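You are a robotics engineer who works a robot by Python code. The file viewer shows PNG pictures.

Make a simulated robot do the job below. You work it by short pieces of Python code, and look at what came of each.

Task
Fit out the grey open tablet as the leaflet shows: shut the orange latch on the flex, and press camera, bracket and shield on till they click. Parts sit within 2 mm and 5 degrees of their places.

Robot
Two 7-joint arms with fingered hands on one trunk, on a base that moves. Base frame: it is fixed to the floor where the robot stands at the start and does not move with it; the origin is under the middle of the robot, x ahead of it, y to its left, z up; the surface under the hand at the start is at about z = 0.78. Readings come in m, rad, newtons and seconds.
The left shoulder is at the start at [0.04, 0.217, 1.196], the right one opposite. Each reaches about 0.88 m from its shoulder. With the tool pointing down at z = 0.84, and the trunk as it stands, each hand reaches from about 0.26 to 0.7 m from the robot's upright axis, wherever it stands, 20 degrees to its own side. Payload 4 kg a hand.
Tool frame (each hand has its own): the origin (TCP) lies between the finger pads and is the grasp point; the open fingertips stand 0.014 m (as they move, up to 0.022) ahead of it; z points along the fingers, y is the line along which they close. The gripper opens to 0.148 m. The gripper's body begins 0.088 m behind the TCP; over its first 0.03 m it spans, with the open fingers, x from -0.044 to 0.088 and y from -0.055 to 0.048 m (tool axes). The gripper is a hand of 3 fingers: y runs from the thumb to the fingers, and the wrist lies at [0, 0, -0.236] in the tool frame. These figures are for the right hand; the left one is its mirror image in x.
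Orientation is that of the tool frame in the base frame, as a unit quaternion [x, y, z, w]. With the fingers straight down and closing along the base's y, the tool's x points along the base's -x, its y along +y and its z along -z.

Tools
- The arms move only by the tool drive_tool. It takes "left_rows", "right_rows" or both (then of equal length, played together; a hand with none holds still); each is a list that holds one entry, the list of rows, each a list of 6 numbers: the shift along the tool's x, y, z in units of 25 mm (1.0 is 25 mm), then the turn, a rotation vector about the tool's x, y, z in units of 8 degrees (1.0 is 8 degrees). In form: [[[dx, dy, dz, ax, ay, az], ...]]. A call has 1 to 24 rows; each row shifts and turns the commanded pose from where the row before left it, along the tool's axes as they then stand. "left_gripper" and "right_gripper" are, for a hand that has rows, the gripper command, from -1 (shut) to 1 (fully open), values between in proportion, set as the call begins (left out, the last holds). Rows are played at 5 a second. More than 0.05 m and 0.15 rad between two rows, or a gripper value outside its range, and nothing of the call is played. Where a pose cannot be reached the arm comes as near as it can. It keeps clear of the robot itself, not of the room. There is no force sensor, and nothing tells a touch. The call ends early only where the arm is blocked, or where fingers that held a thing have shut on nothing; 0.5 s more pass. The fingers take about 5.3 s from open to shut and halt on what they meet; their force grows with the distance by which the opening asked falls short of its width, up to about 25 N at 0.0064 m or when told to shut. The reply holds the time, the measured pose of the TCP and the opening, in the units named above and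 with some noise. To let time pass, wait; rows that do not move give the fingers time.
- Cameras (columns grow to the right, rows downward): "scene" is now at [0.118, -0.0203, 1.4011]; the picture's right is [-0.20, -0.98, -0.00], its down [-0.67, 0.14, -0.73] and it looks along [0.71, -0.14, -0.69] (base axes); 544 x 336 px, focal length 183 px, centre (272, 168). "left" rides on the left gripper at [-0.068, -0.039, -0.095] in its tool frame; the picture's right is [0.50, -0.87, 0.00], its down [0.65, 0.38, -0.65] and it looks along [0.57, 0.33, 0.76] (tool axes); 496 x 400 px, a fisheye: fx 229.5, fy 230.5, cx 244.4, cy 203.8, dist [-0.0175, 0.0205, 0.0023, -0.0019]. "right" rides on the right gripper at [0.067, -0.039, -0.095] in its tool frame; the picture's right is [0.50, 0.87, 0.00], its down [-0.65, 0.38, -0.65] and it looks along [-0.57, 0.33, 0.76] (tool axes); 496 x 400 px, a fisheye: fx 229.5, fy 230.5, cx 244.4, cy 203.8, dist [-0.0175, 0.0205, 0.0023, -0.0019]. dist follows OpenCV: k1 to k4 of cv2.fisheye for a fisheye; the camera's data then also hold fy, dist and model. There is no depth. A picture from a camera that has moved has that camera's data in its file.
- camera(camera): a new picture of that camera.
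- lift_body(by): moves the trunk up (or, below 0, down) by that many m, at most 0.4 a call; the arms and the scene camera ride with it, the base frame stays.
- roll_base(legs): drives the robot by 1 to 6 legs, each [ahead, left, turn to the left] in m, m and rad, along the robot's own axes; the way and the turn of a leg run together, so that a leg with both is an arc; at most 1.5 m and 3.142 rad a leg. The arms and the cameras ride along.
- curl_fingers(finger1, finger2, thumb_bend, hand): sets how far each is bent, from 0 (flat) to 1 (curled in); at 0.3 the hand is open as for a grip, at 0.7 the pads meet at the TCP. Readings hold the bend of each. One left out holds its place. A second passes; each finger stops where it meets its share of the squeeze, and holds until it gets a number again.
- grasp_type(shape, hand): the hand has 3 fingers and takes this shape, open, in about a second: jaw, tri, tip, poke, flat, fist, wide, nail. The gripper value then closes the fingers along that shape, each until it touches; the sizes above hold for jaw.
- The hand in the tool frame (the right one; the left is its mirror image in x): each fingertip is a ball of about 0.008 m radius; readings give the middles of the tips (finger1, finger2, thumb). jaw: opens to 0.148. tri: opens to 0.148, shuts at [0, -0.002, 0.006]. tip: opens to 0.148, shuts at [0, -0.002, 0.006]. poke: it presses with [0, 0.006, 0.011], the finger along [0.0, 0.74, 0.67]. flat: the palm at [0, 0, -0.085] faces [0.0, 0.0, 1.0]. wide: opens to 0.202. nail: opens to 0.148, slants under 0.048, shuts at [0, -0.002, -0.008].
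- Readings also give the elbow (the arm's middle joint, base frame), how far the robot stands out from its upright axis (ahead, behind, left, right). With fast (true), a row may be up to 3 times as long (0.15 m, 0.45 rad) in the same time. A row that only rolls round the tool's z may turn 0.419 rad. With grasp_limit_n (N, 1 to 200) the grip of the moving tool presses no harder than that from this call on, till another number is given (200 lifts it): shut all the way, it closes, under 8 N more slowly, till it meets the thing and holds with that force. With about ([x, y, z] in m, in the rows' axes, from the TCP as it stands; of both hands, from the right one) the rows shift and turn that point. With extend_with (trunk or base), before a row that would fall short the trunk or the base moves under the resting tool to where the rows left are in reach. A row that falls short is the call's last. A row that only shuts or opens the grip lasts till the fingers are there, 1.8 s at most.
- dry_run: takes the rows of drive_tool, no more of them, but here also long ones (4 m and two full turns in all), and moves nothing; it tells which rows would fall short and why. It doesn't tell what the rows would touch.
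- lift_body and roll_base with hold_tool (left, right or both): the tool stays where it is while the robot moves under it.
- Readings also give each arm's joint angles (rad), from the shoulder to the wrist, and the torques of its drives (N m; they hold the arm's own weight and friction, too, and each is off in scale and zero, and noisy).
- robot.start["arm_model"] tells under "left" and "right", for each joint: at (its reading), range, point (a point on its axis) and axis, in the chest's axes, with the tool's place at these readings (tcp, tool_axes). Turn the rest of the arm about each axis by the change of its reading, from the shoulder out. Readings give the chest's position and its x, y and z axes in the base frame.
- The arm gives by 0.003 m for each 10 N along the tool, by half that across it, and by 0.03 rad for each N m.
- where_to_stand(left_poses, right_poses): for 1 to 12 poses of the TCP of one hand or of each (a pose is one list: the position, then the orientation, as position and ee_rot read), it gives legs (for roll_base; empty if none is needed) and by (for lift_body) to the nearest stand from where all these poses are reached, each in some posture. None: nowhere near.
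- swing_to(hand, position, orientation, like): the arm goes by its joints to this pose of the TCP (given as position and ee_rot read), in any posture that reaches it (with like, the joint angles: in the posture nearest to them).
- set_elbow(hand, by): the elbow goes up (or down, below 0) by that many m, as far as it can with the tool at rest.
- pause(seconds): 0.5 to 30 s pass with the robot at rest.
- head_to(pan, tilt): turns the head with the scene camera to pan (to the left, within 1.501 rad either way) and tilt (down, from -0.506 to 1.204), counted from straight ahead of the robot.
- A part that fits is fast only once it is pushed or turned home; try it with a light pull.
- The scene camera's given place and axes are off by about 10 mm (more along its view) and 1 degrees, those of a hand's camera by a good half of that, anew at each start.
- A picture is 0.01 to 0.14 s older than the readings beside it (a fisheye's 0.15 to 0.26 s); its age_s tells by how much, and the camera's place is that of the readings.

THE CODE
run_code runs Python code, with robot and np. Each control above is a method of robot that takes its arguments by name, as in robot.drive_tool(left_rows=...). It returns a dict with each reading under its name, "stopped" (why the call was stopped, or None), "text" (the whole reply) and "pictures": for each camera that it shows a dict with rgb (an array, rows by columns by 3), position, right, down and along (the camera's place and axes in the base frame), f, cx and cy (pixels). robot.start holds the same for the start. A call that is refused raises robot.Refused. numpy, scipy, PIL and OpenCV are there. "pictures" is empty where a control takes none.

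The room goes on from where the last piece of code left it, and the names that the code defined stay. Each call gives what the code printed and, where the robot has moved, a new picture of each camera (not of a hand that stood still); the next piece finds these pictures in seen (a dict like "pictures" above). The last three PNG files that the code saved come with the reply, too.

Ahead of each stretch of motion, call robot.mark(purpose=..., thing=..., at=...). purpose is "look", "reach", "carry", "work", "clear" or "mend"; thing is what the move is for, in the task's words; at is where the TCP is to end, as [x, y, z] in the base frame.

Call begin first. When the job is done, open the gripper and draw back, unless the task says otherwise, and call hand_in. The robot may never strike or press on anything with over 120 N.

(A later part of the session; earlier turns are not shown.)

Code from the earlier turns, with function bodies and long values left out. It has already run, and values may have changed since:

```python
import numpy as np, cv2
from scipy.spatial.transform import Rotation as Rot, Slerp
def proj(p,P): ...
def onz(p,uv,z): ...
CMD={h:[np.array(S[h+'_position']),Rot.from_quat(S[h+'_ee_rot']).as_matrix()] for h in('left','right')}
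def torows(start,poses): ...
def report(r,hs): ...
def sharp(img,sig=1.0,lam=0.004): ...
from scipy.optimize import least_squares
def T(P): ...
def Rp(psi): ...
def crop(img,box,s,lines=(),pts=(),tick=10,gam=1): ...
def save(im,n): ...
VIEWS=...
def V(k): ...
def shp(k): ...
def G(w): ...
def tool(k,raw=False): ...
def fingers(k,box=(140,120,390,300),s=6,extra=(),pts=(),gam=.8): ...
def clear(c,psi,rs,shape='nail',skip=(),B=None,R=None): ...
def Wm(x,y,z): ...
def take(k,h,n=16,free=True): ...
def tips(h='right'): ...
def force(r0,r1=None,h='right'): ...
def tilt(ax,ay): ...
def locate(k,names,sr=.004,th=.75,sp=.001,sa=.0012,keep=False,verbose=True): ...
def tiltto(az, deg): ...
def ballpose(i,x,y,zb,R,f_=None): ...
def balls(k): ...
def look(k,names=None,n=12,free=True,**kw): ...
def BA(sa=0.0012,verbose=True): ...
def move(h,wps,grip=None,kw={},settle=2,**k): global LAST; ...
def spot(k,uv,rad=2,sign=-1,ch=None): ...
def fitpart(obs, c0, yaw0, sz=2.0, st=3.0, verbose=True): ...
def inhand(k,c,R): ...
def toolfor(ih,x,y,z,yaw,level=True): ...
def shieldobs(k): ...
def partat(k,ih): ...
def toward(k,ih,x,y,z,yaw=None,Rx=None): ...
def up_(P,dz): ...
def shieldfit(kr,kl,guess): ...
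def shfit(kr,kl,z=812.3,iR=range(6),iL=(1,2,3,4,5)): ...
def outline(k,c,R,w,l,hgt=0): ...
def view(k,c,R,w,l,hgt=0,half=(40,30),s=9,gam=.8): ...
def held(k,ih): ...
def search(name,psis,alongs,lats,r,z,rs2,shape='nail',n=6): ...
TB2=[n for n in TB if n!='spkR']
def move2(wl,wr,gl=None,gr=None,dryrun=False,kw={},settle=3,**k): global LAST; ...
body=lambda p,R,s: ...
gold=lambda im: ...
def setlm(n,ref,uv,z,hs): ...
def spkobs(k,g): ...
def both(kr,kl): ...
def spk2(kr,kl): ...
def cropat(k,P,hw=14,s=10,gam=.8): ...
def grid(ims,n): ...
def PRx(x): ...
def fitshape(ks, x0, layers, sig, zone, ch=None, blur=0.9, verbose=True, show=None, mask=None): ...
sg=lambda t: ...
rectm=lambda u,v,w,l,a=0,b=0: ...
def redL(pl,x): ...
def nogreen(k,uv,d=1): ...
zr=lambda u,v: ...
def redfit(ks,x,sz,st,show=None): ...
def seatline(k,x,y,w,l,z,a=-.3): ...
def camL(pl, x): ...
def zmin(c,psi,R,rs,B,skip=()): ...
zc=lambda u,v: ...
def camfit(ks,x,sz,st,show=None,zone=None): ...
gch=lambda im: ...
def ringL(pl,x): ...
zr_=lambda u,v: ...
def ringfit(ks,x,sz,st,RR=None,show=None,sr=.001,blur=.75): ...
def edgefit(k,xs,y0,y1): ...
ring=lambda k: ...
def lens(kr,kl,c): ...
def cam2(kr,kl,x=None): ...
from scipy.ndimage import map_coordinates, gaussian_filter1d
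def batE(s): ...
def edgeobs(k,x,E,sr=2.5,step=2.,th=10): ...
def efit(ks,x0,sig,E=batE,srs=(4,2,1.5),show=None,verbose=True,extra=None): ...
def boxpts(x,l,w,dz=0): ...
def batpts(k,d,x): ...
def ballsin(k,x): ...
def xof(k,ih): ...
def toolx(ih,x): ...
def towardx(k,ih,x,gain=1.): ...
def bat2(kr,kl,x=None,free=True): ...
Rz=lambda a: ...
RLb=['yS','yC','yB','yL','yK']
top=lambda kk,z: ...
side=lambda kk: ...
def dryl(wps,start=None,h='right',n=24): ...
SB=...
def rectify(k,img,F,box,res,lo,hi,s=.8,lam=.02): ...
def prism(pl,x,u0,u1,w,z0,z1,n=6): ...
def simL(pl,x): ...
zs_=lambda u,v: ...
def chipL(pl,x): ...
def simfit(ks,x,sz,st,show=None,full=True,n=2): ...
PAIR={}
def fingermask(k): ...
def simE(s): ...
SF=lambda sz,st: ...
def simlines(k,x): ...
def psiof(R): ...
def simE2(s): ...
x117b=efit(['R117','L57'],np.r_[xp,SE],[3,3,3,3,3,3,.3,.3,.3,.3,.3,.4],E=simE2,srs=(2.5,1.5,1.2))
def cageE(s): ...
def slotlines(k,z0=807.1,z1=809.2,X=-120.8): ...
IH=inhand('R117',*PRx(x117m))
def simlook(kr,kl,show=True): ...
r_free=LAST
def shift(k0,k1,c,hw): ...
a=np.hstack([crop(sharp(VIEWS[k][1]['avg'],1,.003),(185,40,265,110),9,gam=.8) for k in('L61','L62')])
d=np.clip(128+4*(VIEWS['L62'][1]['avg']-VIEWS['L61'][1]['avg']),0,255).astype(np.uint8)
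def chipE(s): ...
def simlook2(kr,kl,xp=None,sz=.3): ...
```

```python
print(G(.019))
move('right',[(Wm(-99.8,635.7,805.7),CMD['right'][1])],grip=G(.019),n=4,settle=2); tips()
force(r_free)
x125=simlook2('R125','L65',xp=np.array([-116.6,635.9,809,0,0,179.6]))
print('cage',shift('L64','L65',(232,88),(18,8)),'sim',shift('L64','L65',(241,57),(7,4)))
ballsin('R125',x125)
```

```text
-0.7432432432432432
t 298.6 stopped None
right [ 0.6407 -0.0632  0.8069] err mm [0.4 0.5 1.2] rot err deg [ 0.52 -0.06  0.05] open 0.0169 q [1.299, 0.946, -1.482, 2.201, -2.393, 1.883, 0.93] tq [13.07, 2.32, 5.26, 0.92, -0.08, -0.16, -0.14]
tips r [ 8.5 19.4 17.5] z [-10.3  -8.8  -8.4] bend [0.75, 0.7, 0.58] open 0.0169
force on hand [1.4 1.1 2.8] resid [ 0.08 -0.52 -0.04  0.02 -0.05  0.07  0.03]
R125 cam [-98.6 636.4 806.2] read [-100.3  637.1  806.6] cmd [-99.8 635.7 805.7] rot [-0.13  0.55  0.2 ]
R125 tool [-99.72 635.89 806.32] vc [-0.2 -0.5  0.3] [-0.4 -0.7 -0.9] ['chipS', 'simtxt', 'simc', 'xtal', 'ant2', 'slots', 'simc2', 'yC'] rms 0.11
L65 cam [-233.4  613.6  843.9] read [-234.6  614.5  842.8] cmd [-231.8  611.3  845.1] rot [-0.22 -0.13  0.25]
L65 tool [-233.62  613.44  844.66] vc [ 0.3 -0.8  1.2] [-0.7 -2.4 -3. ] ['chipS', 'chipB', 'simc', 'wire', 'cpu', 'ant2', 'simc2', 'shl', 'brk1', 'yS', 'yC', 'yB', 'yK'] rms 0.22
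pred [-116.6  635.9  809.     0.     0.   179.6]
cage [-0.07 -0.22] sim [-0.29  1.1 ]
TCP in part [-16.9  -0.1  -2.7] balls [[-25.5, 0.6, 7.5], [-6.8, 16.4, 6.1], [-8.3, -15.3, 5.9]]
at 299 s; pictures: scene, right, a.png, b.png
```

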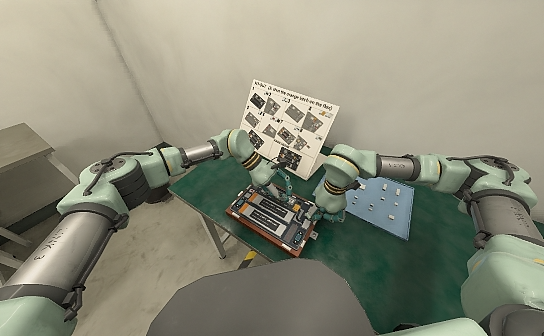

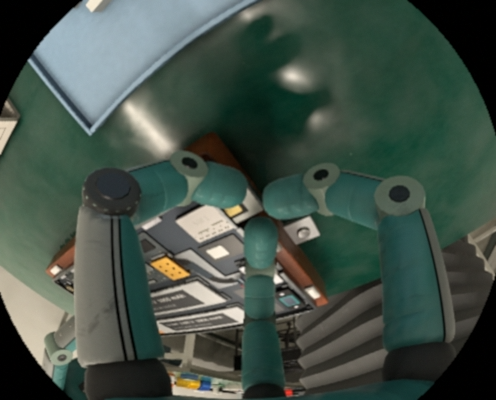

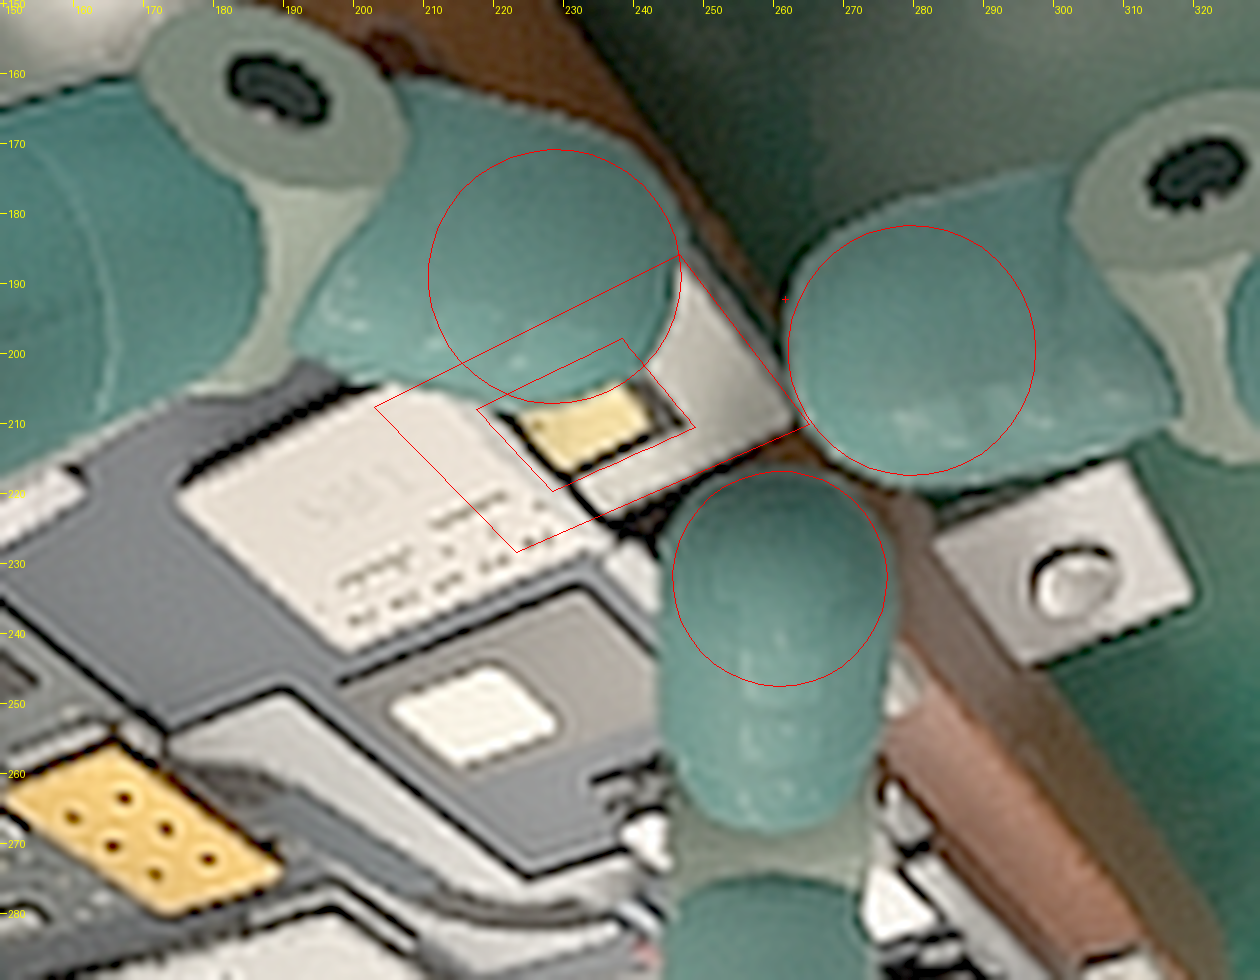

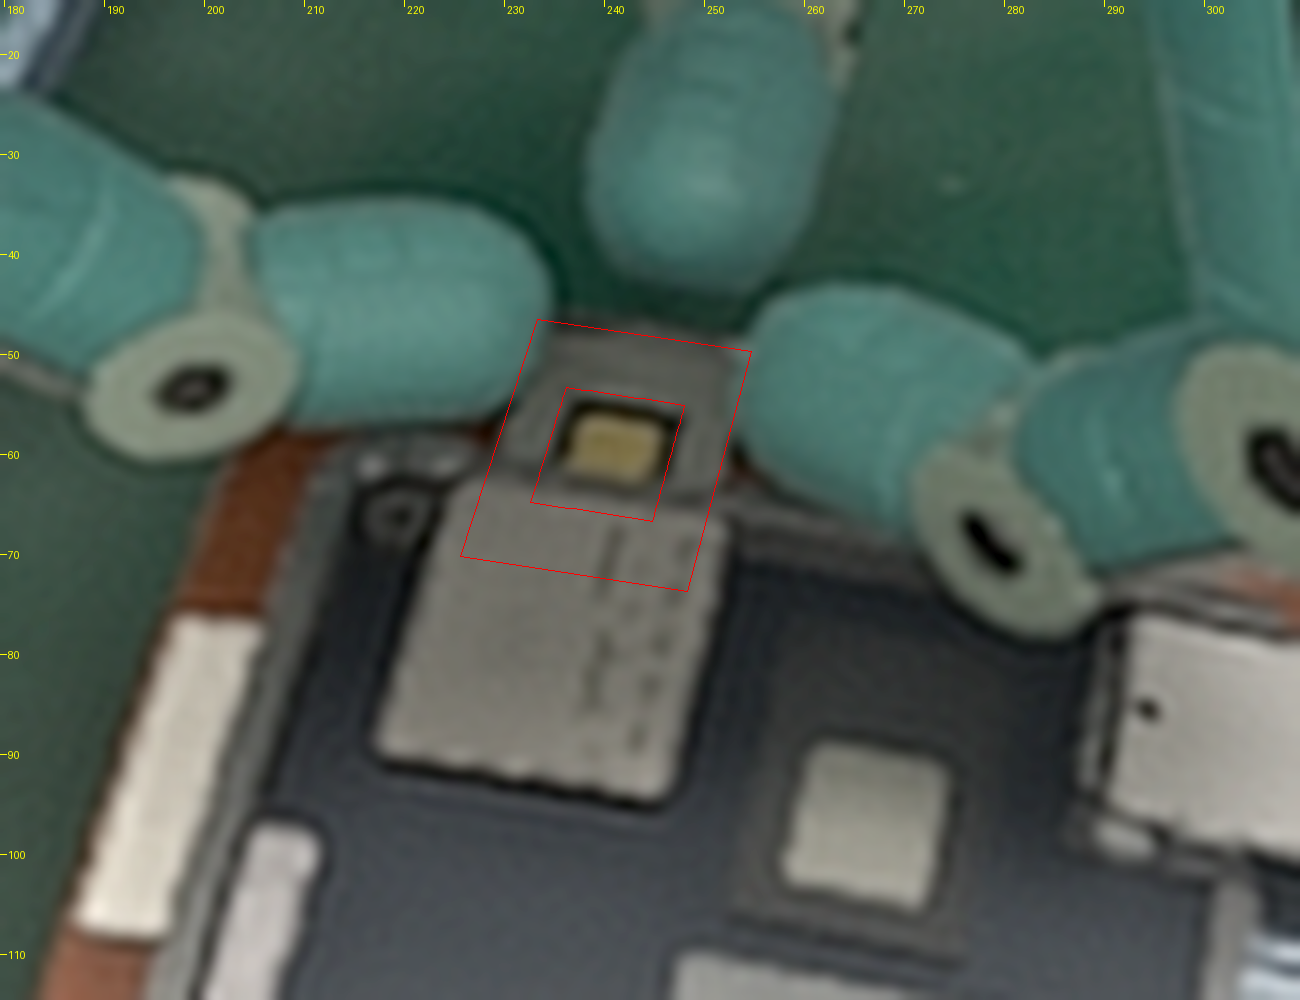

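```python
def simE3(s):
    ga,gb,ka,kb,w=s[0]/2,s[1]/2,s[2]/2,s[3]/2,s[5]/2; E=[]; um=UM[0]
    for a,b,ci,sn in((ka,kb,0,1),(ga,gb,1,-1)):
        if um>-a+2: E+=[((-a+1,b),(um,b),(0,1),ci,sn),((-a+1,-b),(um,-b),(0,-1),ci,sn)]
        if um>-a: E+=[((-a,-b+1),(-a,b-1),(-1,0),ci,sn)]
    return E+[((-12.5,w),(um,w),(0,1),0,-1),((-12.5,-w),(um,-w),(0,-1),0,-1)]
UM=[1.0]
x125=efit(['R125','L65'],np.r_[-117.2,635.7,808.6,0,3,179.6,x117b[6:]],[2,2,2,1,6,3]+[.001]*6,E=simE3,srs=(2,1.5,1.2))
def platelines(k,x,zt=1.1,zb=-2.9):
    c,R=PRx(x); f=lambda q:proj(V(k),c+np.array(q)@R.T/1e3)
    return [f([(-13.65,-10.1,zt),(-14.9,-10.1,zt),(-14.9,10.1,zt),(-13.65,10.1,zt),(-13.65,-10.1,zt)])]+([f([(-14.9,-10.1,zb),(-14.9,10.1,zb)])] if k[0]=='R' else [])
c,R=PRx(x125); print('plate centre',np.round(T(c+R@np.array([-14.9,0,-.85])/1e3)*1e3,2),'tip',np.round(T(c+R@np.array([12.6,0,0])/1e3)*1e3,2))
save(np.hstack([fingers('R125',(215,175,285,235),11,gam=.6),fingers('R125',(215,175,285,235),11,extra=simlines('R125',x125)+platelines('R125',x125),gam=.6)]),'a.png')
im=sharp(VIEWS['L65'][1]['avg'],1,.003)
save(np.hstack([crop(im,(218,30,268,80),14,gam=.7),crop(im,(218,30,268,80),14,simlines('L65',x125)+platelines('L65',x125),gam=.7)]),'b.png')
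```

```text
efit [-117.09  635.7   808.67    1.      0.48  181.76    8.84    6.78   12.92    9.89   13.31   18.03] {'R125': (36, 0.15), 'L65': (54, 0.15)} sd [0.06 0.05 0.1  0.65 1.15 0.86]
plate centre [-102.2   636.17  807.7 ] tip [-129.68  635.31  808.77]
at 299 s; pictures: a.png, b.png
```

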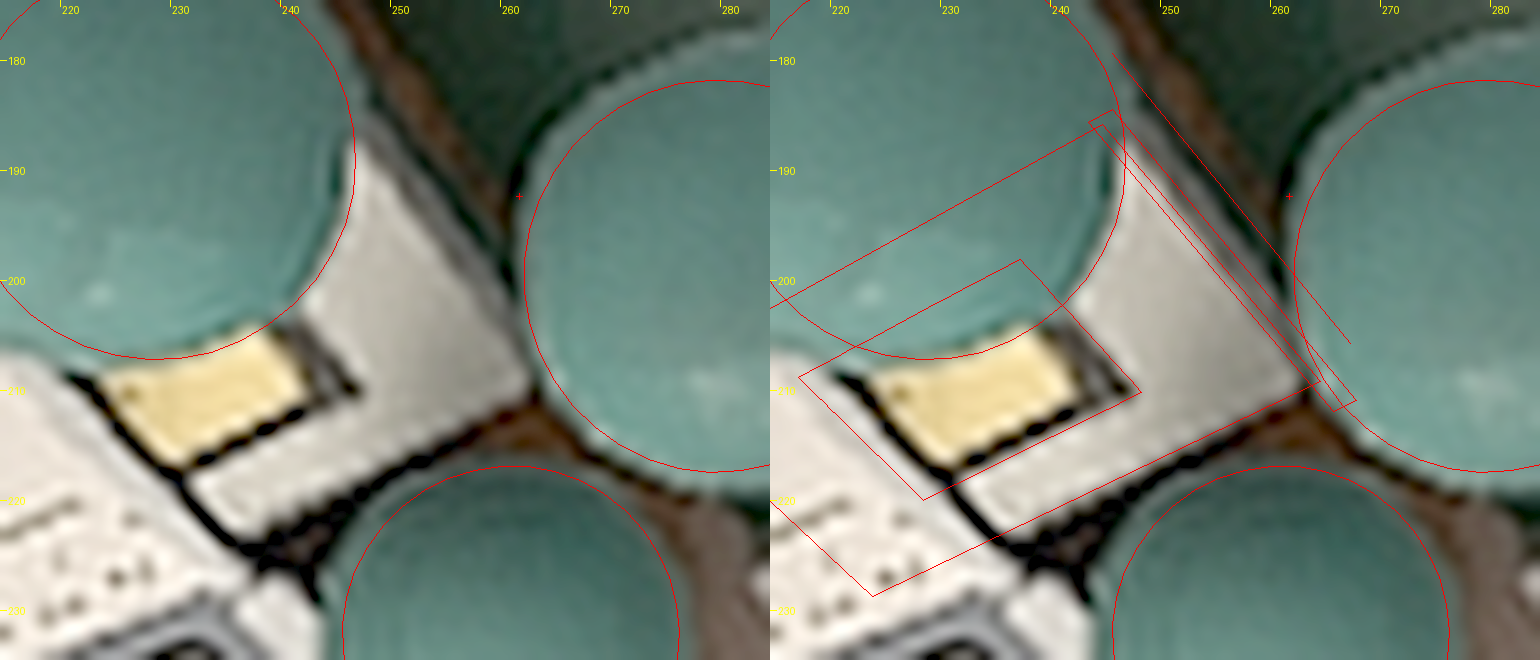

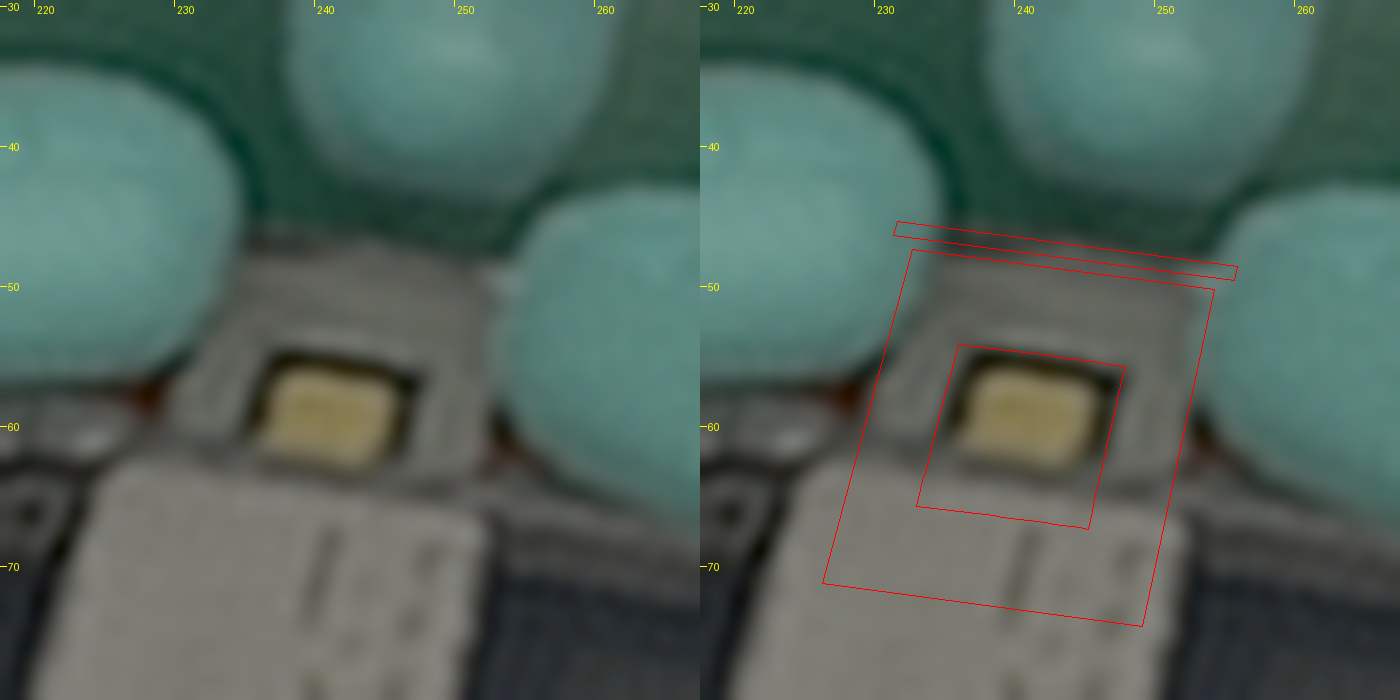

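```python
RP_=tiltto(0,15)@Rp(120)
c0=CMD['right']
poses=[(c0[0]+Wm(.3,0,.2),c0[1]),(c0[0]+Wm(1.5,0,1.0),c0[1]),(c0[0]+Wm(2.8,0,2.6),tiltto(0,1.5)@Rp(117.5)),
 (Wm(-97,635.8,810.8),tiltto(0,5)@Rp(118)),(Wm(-99,635.9,812.3),tiltto(0,9)@Rp(119)),(Wm(-103,636,812.5),tiltto(0,12.5)@Rp(119.5)),(Wm(-107,636,812.2),tiltto(0,14.5)@Rp(120)),(Wm(-108.5,636,812),RP_)]
for i,(p_,R_) in enumerate(poses):
    r_=min(18.5+2.8*(i+1),32); print(i,clear(T(p_)*1e3,0,[r_],B=SB,R=R_),np.round(T(p_+R_@np.array([.866*(r_-9.5),.5*(r_-9.5),-10])/1e3)*1e3,1))
rows=torows(CMD['right'],poses)+[[0.]*6]*3
print(robot.dry_run(right_rows=[rows])['text'])
```

```text
0 [('wallN', -1.1), ('clamp', -0.7), ('wallF', 1.4)] [-87.7 635.1 815.9]
1 [('clamp', -0.7), ('wallN', -0.6), ('wallF', 2.3)] [-83.7 634.9 816.7]
2 [('clamp', 1.3), ('wallN', 1.4), ('wallF', 4.0)] [-79.4 634.9 817.8]
3 [('wallN', 3.9), ('clamp', 4.7), ('wallF', 5.8)] [-76.  635.1 819. ]
4 [('wallN', 5.0), ('wallF', 6.8), ('clamp', 7.3)] [-75.2 635.5 818.7]
5 [('wallN', 5.1), ('wallF', 6.5), ('clamp', 8.3)] [-78.9 635.8 817.4]
6 [('wallN', 5.0), ('wallF', 6.4), ('clamp', 8.5)] [-82.7 636.  816.2]
7 [('wallN', 4.9), ('wallF', 6.3), ('clamp', 8.6)] [-84.2 636.  815.8]
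every row is in reach
right fingertips at the last pose, as now bent (base frame): [[0.638, -0.065, 0.82], [0.627, -0.044, 0.824], [0.659, -0.053, 0.822]]
at 299 s; pictures: scene
```

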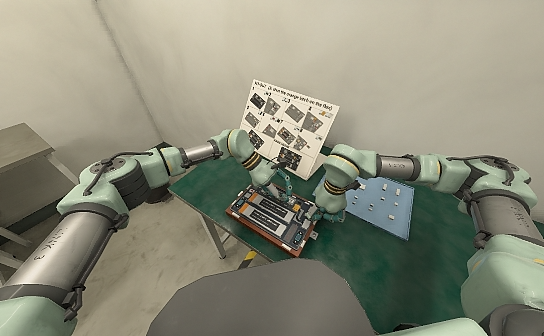

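```python
poses[0]=(c0[0]+Wm(.5,0,.8),c0[1]); poses[1]=(c0[0]+Wm(1.6,0,1.6),c0[1]); poses[2]=(c0[0]+Wm(2.6,0,3.0),poses[2][1])
poses[3]=(Wm(-97.5,635.8,810.3),poses[3][1]); poses[4]=(Wm(-100.5,635.9,811.4),poses[4][1]); poses[5]=(Wm(-105,636,811.6),poses[5][1]); poses[6]=(Wm(-109.5,636,811.2),poses[6][1]); poses[7]=(Wm(-111.5,636,810.8),RP_)
rows=torows(CMD['right'],poses)+[[0.]*6]*3
robot.mark(purpose='reach',thing='SIM tray',at=poses[-1][0].tolist())
LAST=robot.drive_tool(right_rows=[rows],right_gripper=G(.044),grasp_limit_n=200); CMD['right']=list(poses[-1]); report(LAST,['right']); tips()
_=simlook2('R126','L66',xp=x125[:6])
x126=efit(['R126','L66'],np.r_[x125[:3],0,1,180,x117b[6:]],[2,2,2,1,6,3]+[.001]*6,E=simE3,srs=(2,1.5,1.2))
print(balls('R126')+[0,0,8])
save(fingers('R126',(180,150,340,270),8,extra=simlines('R126',x126)+platelines('R126',x126),gam=.6),'a.png')
```

```text
t 301.9 stopped None
right [ 0.6406 -0.0577  0.8105] err mm [-3.  -5.3 -0.3] rot err deg [ 0.01  0.36 -0.85] open 0.0395 q [1.178, 1.087, -1.382, 2.304, -2.389, 1.59, 0.995] tq [14.38, -1.47, 8.56, 3.25, -0.26, -3.05, -0.49]
tips r [27.4 26.2 27.1] z [-9.5 -9.4 -9.4] bend [0.64, 0.66, 0.52] open 0.0395
R126 cam [-106.3  635.7  808.1] read [-105.6  635.7  810.2] cmd [-111.5  636.   810.8] rot [-0.41 -0.13 -0.87]
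no landmarks
L66 cam [-233.8  613.3  843.2] read [-233.7  615.1  842.7] cmd [-231.8  611.3  845.1] rot [-0.15 -0.04  0.27]
L66 tool [-232.6   614.42  841.59] vc [ 1.7  0.4 -1.4] [ 4.  -1.4 -1.4] ['chipS', 'chipB', 'simc', 'wire', 'cpu', 'ant2', 'simc2', 'shl', 'brk1', 'yS', 'yC', 'yB'] rms 0.21
pred [-117.09  635.7   808.67    1.      0.48  181.76]
efit [-116.47  635.64  808.67    1.18    0.61  177.47    8.84    6.78   12.92    9.89   13.31   18.03] {'R126': (11, 0.36), 'L66': (72, 0.1)} sd [0.16 0.05 0.15 0.72 2.   0.55]
[[ -79.3  634.7  811.8]
 [-118.5  613.2  822.2]
 [-118.9  659.3  822.2]]
at 302 s; pictures: scene, right, b.png, a.png
```

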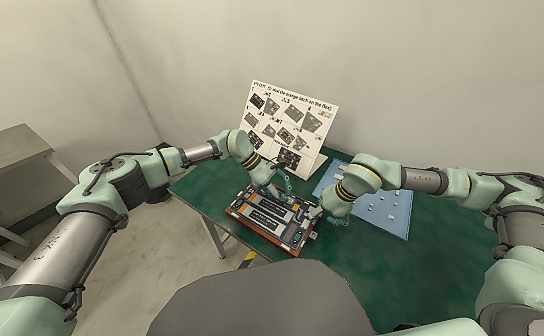

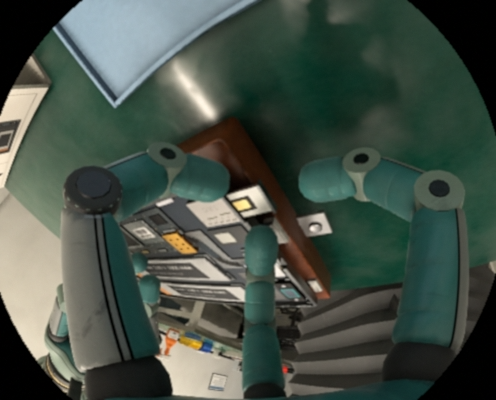

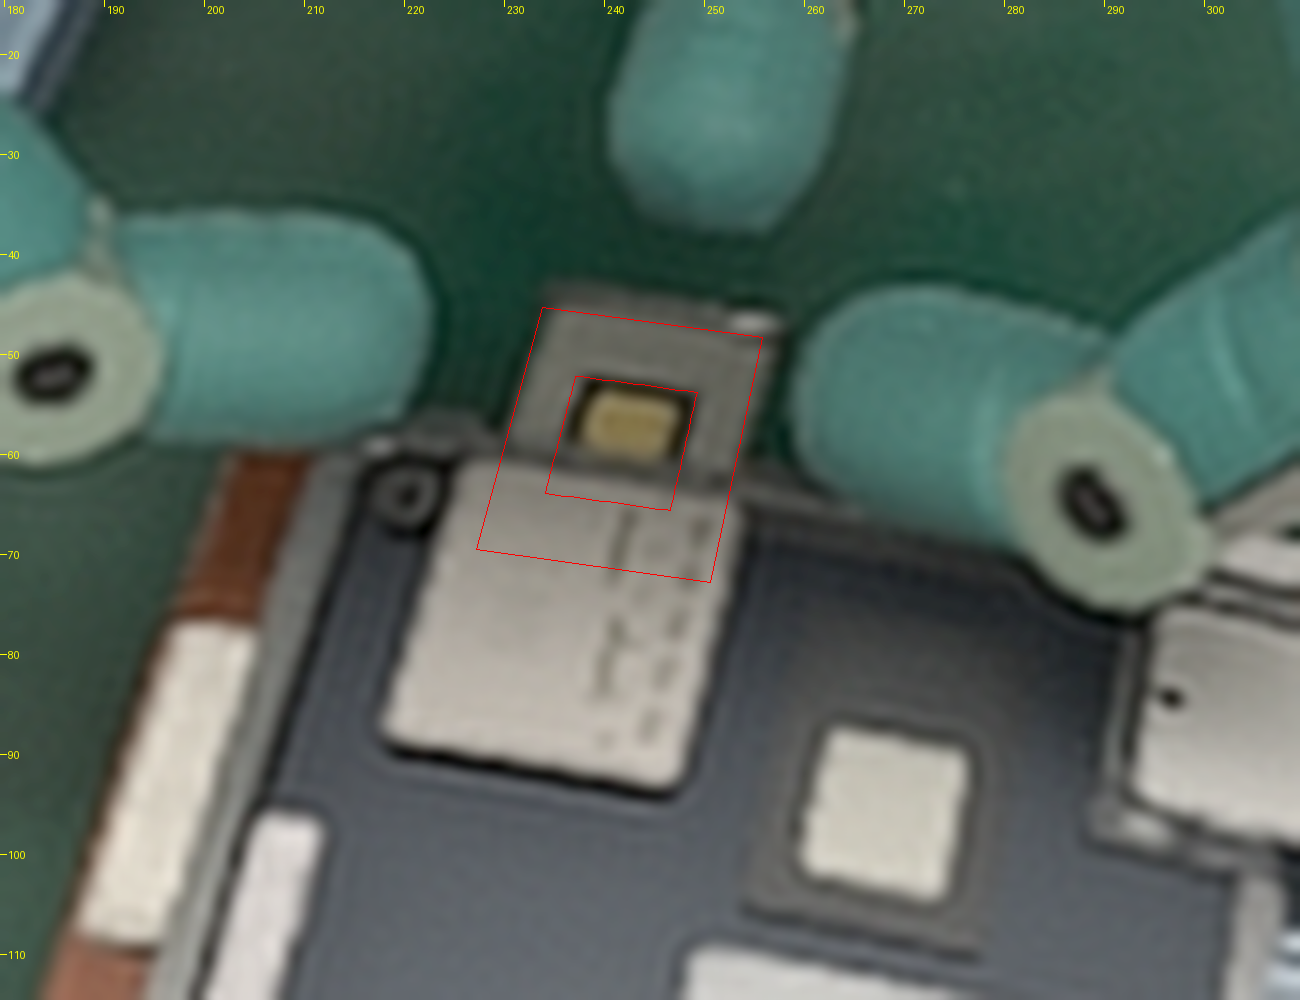

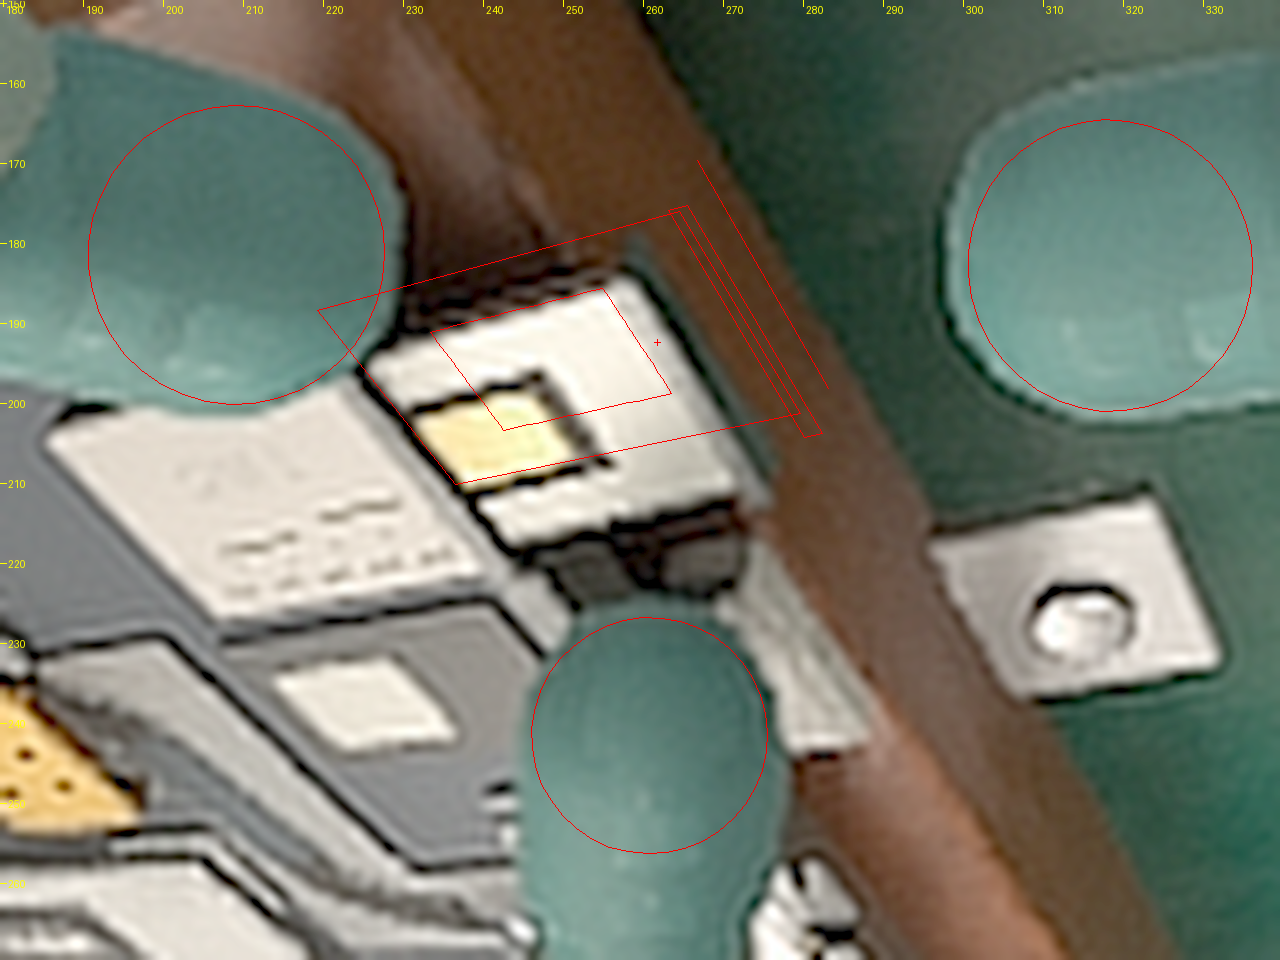

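```python
force(r_free); print(LAST['text'])
take('R126','right',12,False); locate('R126',TB2+RLb,sr=.006,sp=.003,sa=.002)
print(balls('R126')+[0,0,8]); t,Rt=tool('R126'); print(clear(T(t)*1e3,0,[26.7],B=SB,R=Rt))
save(fingers('R126',(120,110,380,300),5,extra=simlines('R126',x125)+platelines('R126',x125),gam=.6),'a.png')
save(crop(sharp(VIEWS['L66'][1]['avg'],1,.003),(130,0,370,140),6,gam=.8),'b.png')
d=np.clip(128+3*(VIEWS['L66'][1]['avg']-VIEWS['L65'][1]['avg']),0,255).astype(np.uint8); save(crop(d,(0,0,496,400),3,tick=50),'c.png')
```

```text
force on hand [14.9  6.1 -0.2] resid [-1.39  1.68  0.12  0.72 -0.11 -0.19 -0.32]
time_s: 301.9
left_position: [0.6534, 0.0708, 0.8434]
left_ee_rot: [0.482, 0.794, -0.325, 0.177]
left_opening: 0.0117
left_shape: jaw
left_bend: [0.67, 0.67, 0.67]
left_fingertips: [[-0.011, 0.0071, 0.0061], [0.0121, 0.0063, 0.0062], [-0.0008, -0.0141, 0.0062]]
left_joint angles: [1.407, 0.154, -1.621, 1.241, -1.351, 1.307, -2.655]
left_joint torques: [25.47, -1.5, 8.26, -1.06, 0.57, 0.21, -0.41]
left_elbow: [0.4105, 0.3647, 1.0534]
right_position: [0.6406, -0.0577, 0.8105]
right_ee_rot: [0.784, -0.607, -0.052, -0.119]
right_opening: 0.0395
right_shape: nail
right_bend: [0.64, 0.66, 0.52]
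right_fingertips: [[0.0234, 0.0143, -0.0095], [-0.0225, 0.0134, -0.0094], [-0.0004, -0.0271, -0.0094]]
right_joint angles: [1.178, 1.087, -1.382, 2.304, -2.389, 1.59, 0.995]
right_joint torques: [14.38, -1.47, 8.56, 3.25, -0.26, -3.05, -0.49]
right_elbow: [0.6313, -0.3917, 1.0479]
right joints allow a turn about the tool's z of: [2.618, -4.538]
trunk travel left (down, up): [-0.287, 0.218]
robot x, y, heading: [0.1794, -0.0411, 0.509]
stands out: [0.61, 0.276, 0.306, 0.597]
chest position: [0.1834, -0.0442, 1.1168]
chest axes: [[0.8737, 0.4865, -0.0037], [-0.4865, 0.8737, 0.0037], [0.0051, -0.0015, 1.0]]
head pan, tilt: [-0.201, 0.752]
R126 cam [-106.3  635.7  808.1] read [-105.6  635.7  810.2] cmd [-111.5  636.   810.8] rot [-0.41 -0.13 -0.87]
R126 tool [-105.17  636.84  805.23] vc [ 1.   1.3 -3.9] [ 3.8 -2.4  3.3] ['chipS', 'chipB', 'simtxt', 'simc', 'xtal', 'ant2', 'simc2', 'yC'] rms 0.28
[[ -76.2  635.8  807.3]
 [-115.3  614.2  817.8]
 [-115.9  660.3  817.8]]
[('wallN', -1.5), ('wallF', -0.9), ('clamp', 1.1)]
at 302 s; pictures: a.png, b.png, c.png
```

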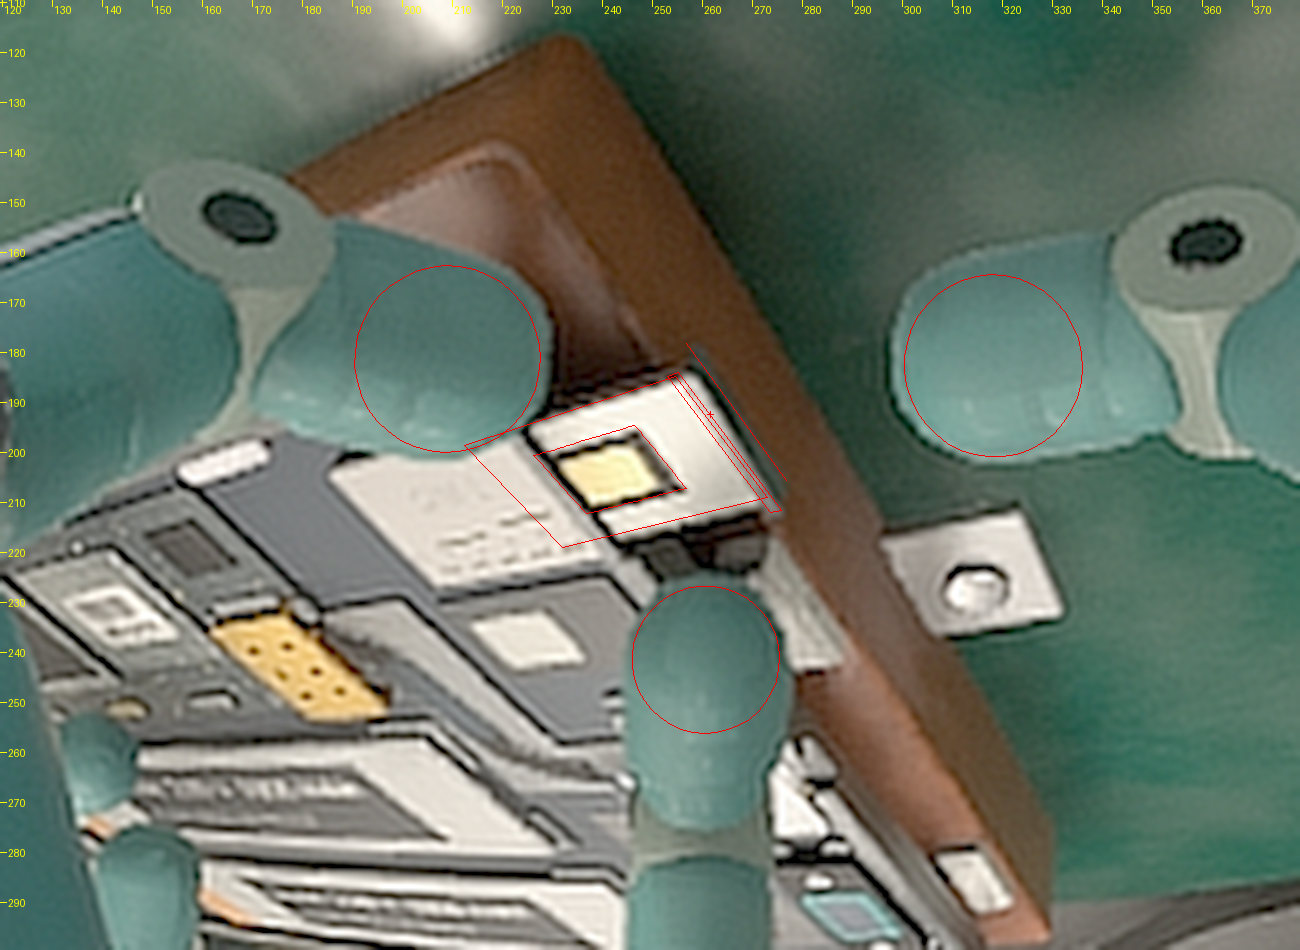

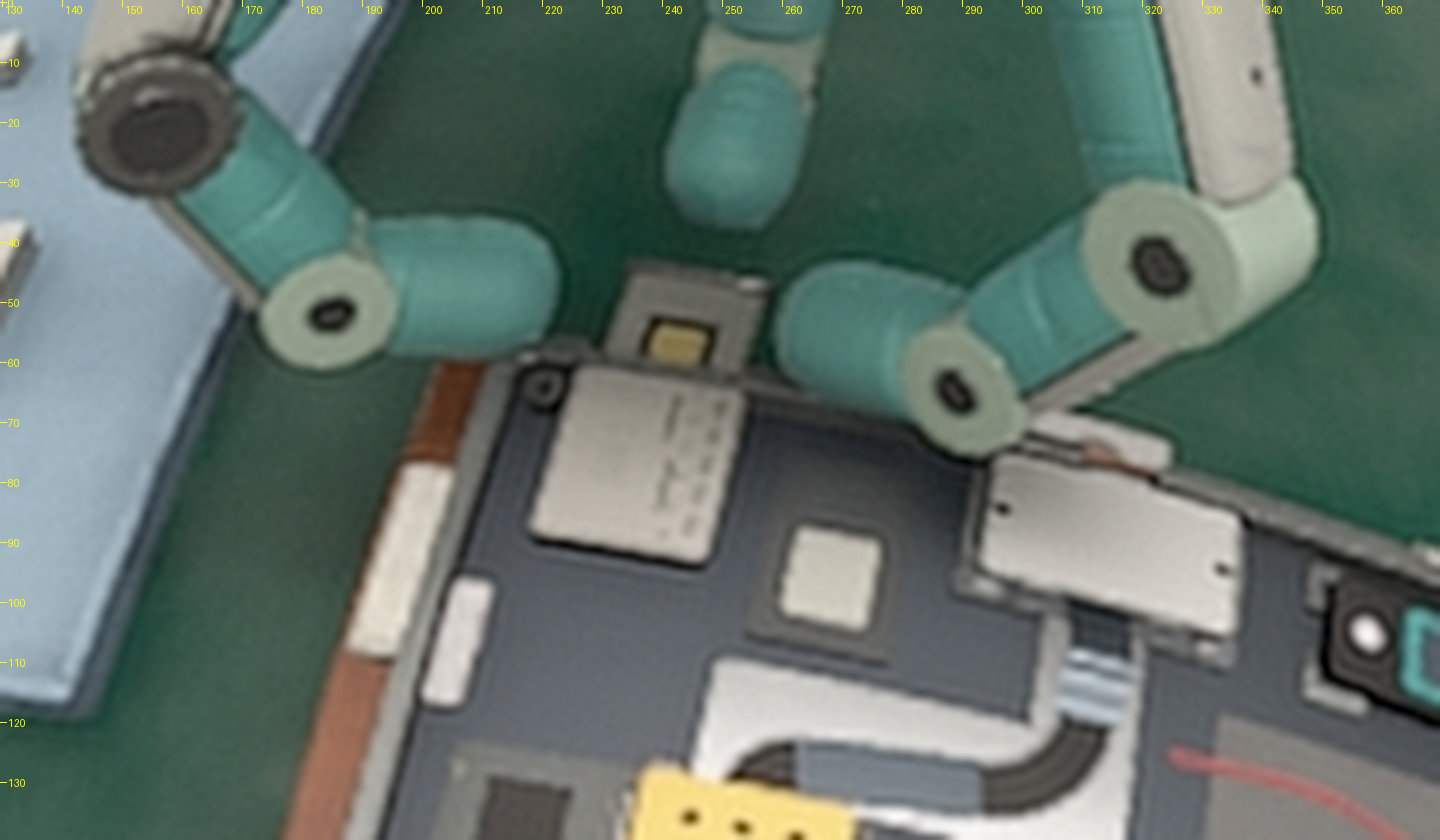

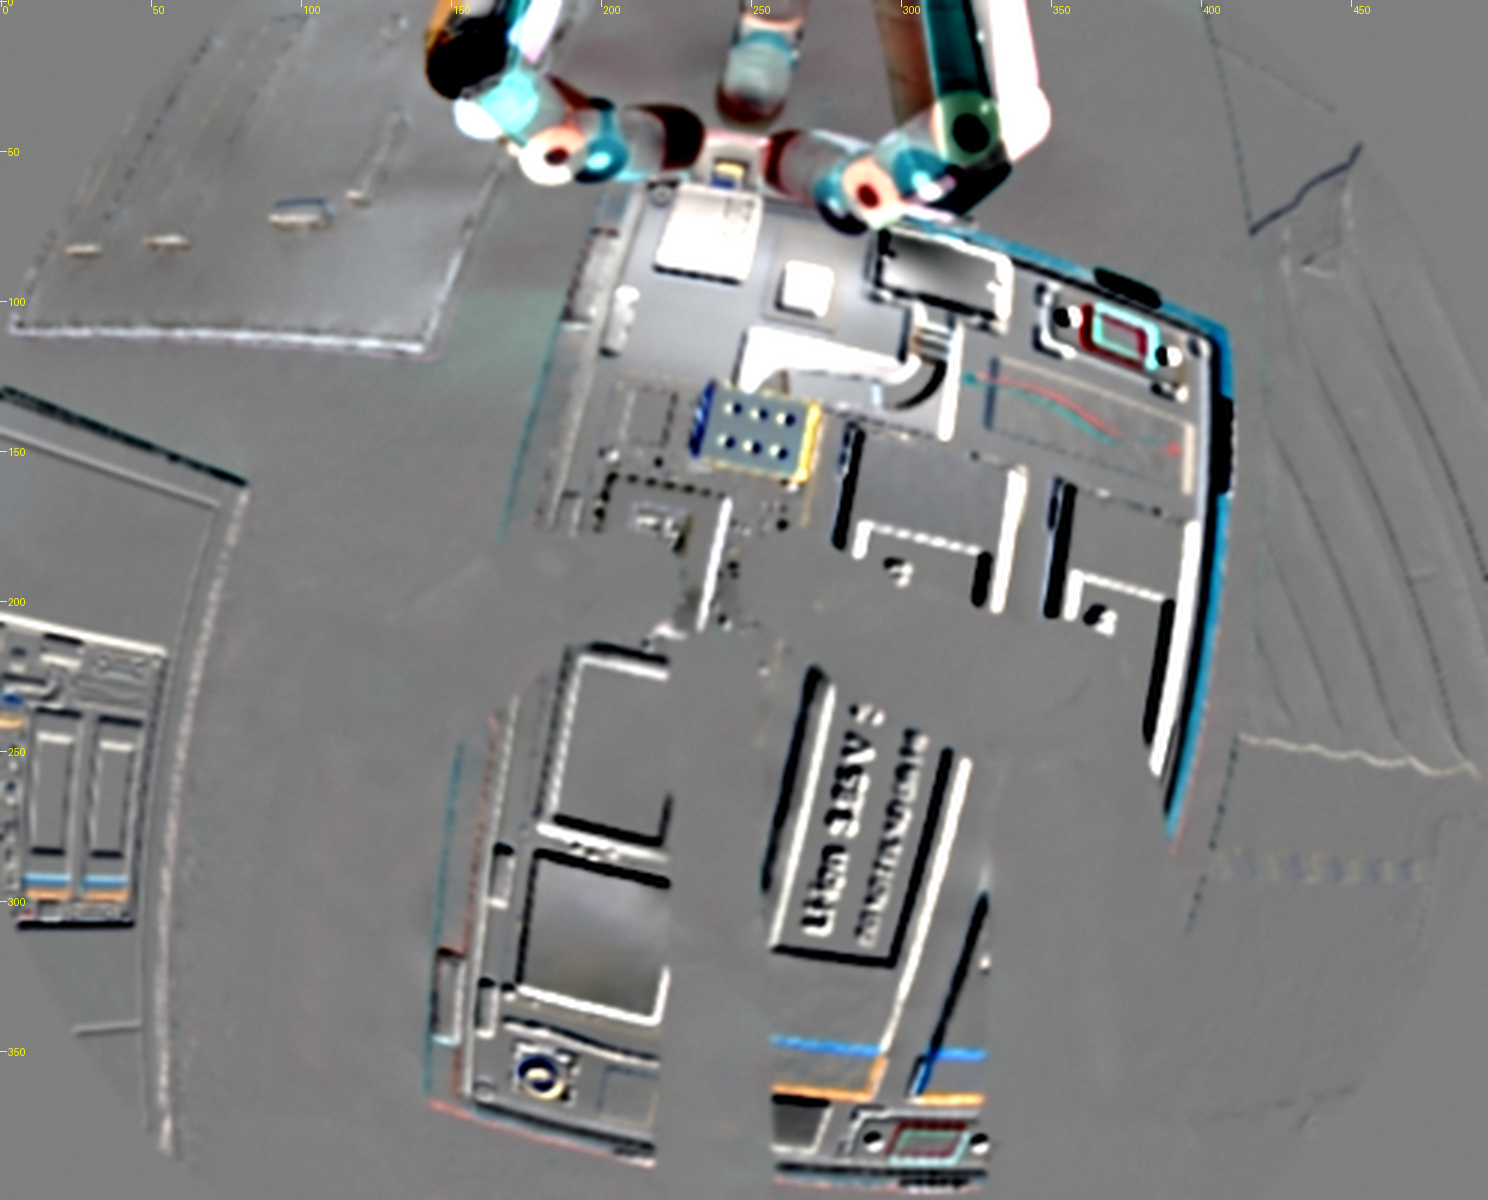

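```python
def tabmotion(k0,k1,show=False):
    a=VIEWS[k0][1]['avg'].mean(2); b=VIEWS[k1][1]['avg'].mean(2)
    hp=lambda i:np.clip(128+90*(np.log(i+10)-cv2.GaussianBlur(np.log(i+10),(0,0),3)),0,255).astype(np.uint8)
    A,B=hp(a),hp(b); u0=cv2.goodFeaturesToTrack(A,600,.03,5); u1,st,er=cv2.calcOpticalFlowPyrLK(A,B,u0,None,winSize=(11,11),maxLevel=2,criteria=(3,50,.001))
    u0=u0[:,0];u1=u1[:,0]; ok=(st[:,0]==1)&(er[:,0]<6); u0,u1=u0[ok],u1[ok]; p0=V(k0)
    P=np.array([onz(p0,u,.81) for u in u0]); Q=T(P)*1e3
    rgb=VIEWS[k0][1]['avg']; teal=((rgb[...,1]-rgb[...,0])>22)&(rgb[...,2]>rgb[...,0]+15); teal=cv2.dilate(teal.astype(np.uint8),np.ones((11,11)))>0
    nt=~teal[u0[:,1].astype(int),u0[:,0].astype(int)]
    tb=(Q[:,0]>-372)&(Q[:,0]<-126)&(Q[:,1]>497)&(Q[:,1]<654)&nt
    fx=((u0[:,0]<150)&(u0[:,1]<122)&(u0[:,1]>60)&(u0[:,0]>20))|((u0[:,0]<85)&(u0[:,1]>125)&(u0[:,1]<315)&(u0[:,0]>8))
    Pf=np.array([onz(p0,u,.785 if u[1]<122 else .84) for u in u0[fx]])
    c=Wm(-247,575,805)
    def mv(x,P,c): return c+x[:3]+(P-c)@Rot.from_rotvec(x[3:]).as_matrix().T
    o=np.array(p0['position'])
    of=least_squares(lambda x:np.r_[(proj(p0,mv(x,Pf,o))-u1[fx]).ravel()/.15,x[:3]/.0005,x[3:]/.002],np.zeros(6),loss='soft_l1',x_scale=1e-3)
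    ot=least_squares(lambda x:(proj(p0,mv(of.x,mv(x,P[tb],c),o))-u1[tb]).ravel()/.2,np.zeros(6),loss='cauchy',x_scale=1e-3)
    ot=min([ot,least_squares(lambda x:(proj(p0,mv(of.x,mv(x,P[tb],c),o))-u1[tb]).ravel()/.2,least_squares(lambda x:(proj(p0,mv(of.x,mv(x,P[tb],c),o))-u1[tb]).ravel()/.5,np.zeros(6),loss='soft_l1',x_scale=1e-3).x,loss='cauchy',x_scale=1e-3)],key=lambda o:o.cost)
    print(k0,k1,'fixed',fx.sum(),np.round(T(of.x[:3])*1e3,2),np.round(T(of.x[3:])*1e3,1),'tab',tb.sum(),'med',round(float(np.median(np.abs(ot.fun))*.2),2),'rot mrad',np.round(T(ot.x[3:])*1e3,1))
    for n,q in dict(RF=(-120,657),RN=(-120,493),LF=(-375,657),LN=(-375,493)).items():
        q=Wm(*q,804.2); print(' ',n,np.round(T(mv(ot.x,q,c)-q)*1e3,2),end='')
    print()
tabmotion('L57','L65'); tabmotion('L57','L66')
save(crop(sharp(VIEWS['L66'][1]['avg'],1,.003),(110,30,440,400),3,tick=50,gam=.8),'a.png')
save(crop(sharp(VIEWS['L57'][1]['avg'],1,.003),(110,30,440,400),3,tick=50,gam=.8),'b.png')
```

```text
L57 L65 fixed 48 [ 0.02  0.08 -0.1 ] [ 0.1 -0.  -0.3] tab 152 med 0.07 rot mrad [-0.4  1.   3.6]
  RF [-0.59  0.64 -0.14]  RN [ 0.01  0.64 -0.07]  LF [-0.59 -0.28  0.1 ]  LN [ 0.01 -0.28  0.18]
L57 L66 fixed 48 [-0.51 -0.12 -0.07] [ 0.2 -0.   0.9] tab 151 med 0.08 rot mrad [  1.5 -16.1   0.5]
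  RF [-0.78 -0.44  4.12]  RN [-0.7  -0.44  3.89]  LF [-0.75 -0.56  0.02]  LN [-0.67 -0.55 -0.22]
at 302 s; pictures: a.png, b.png
```

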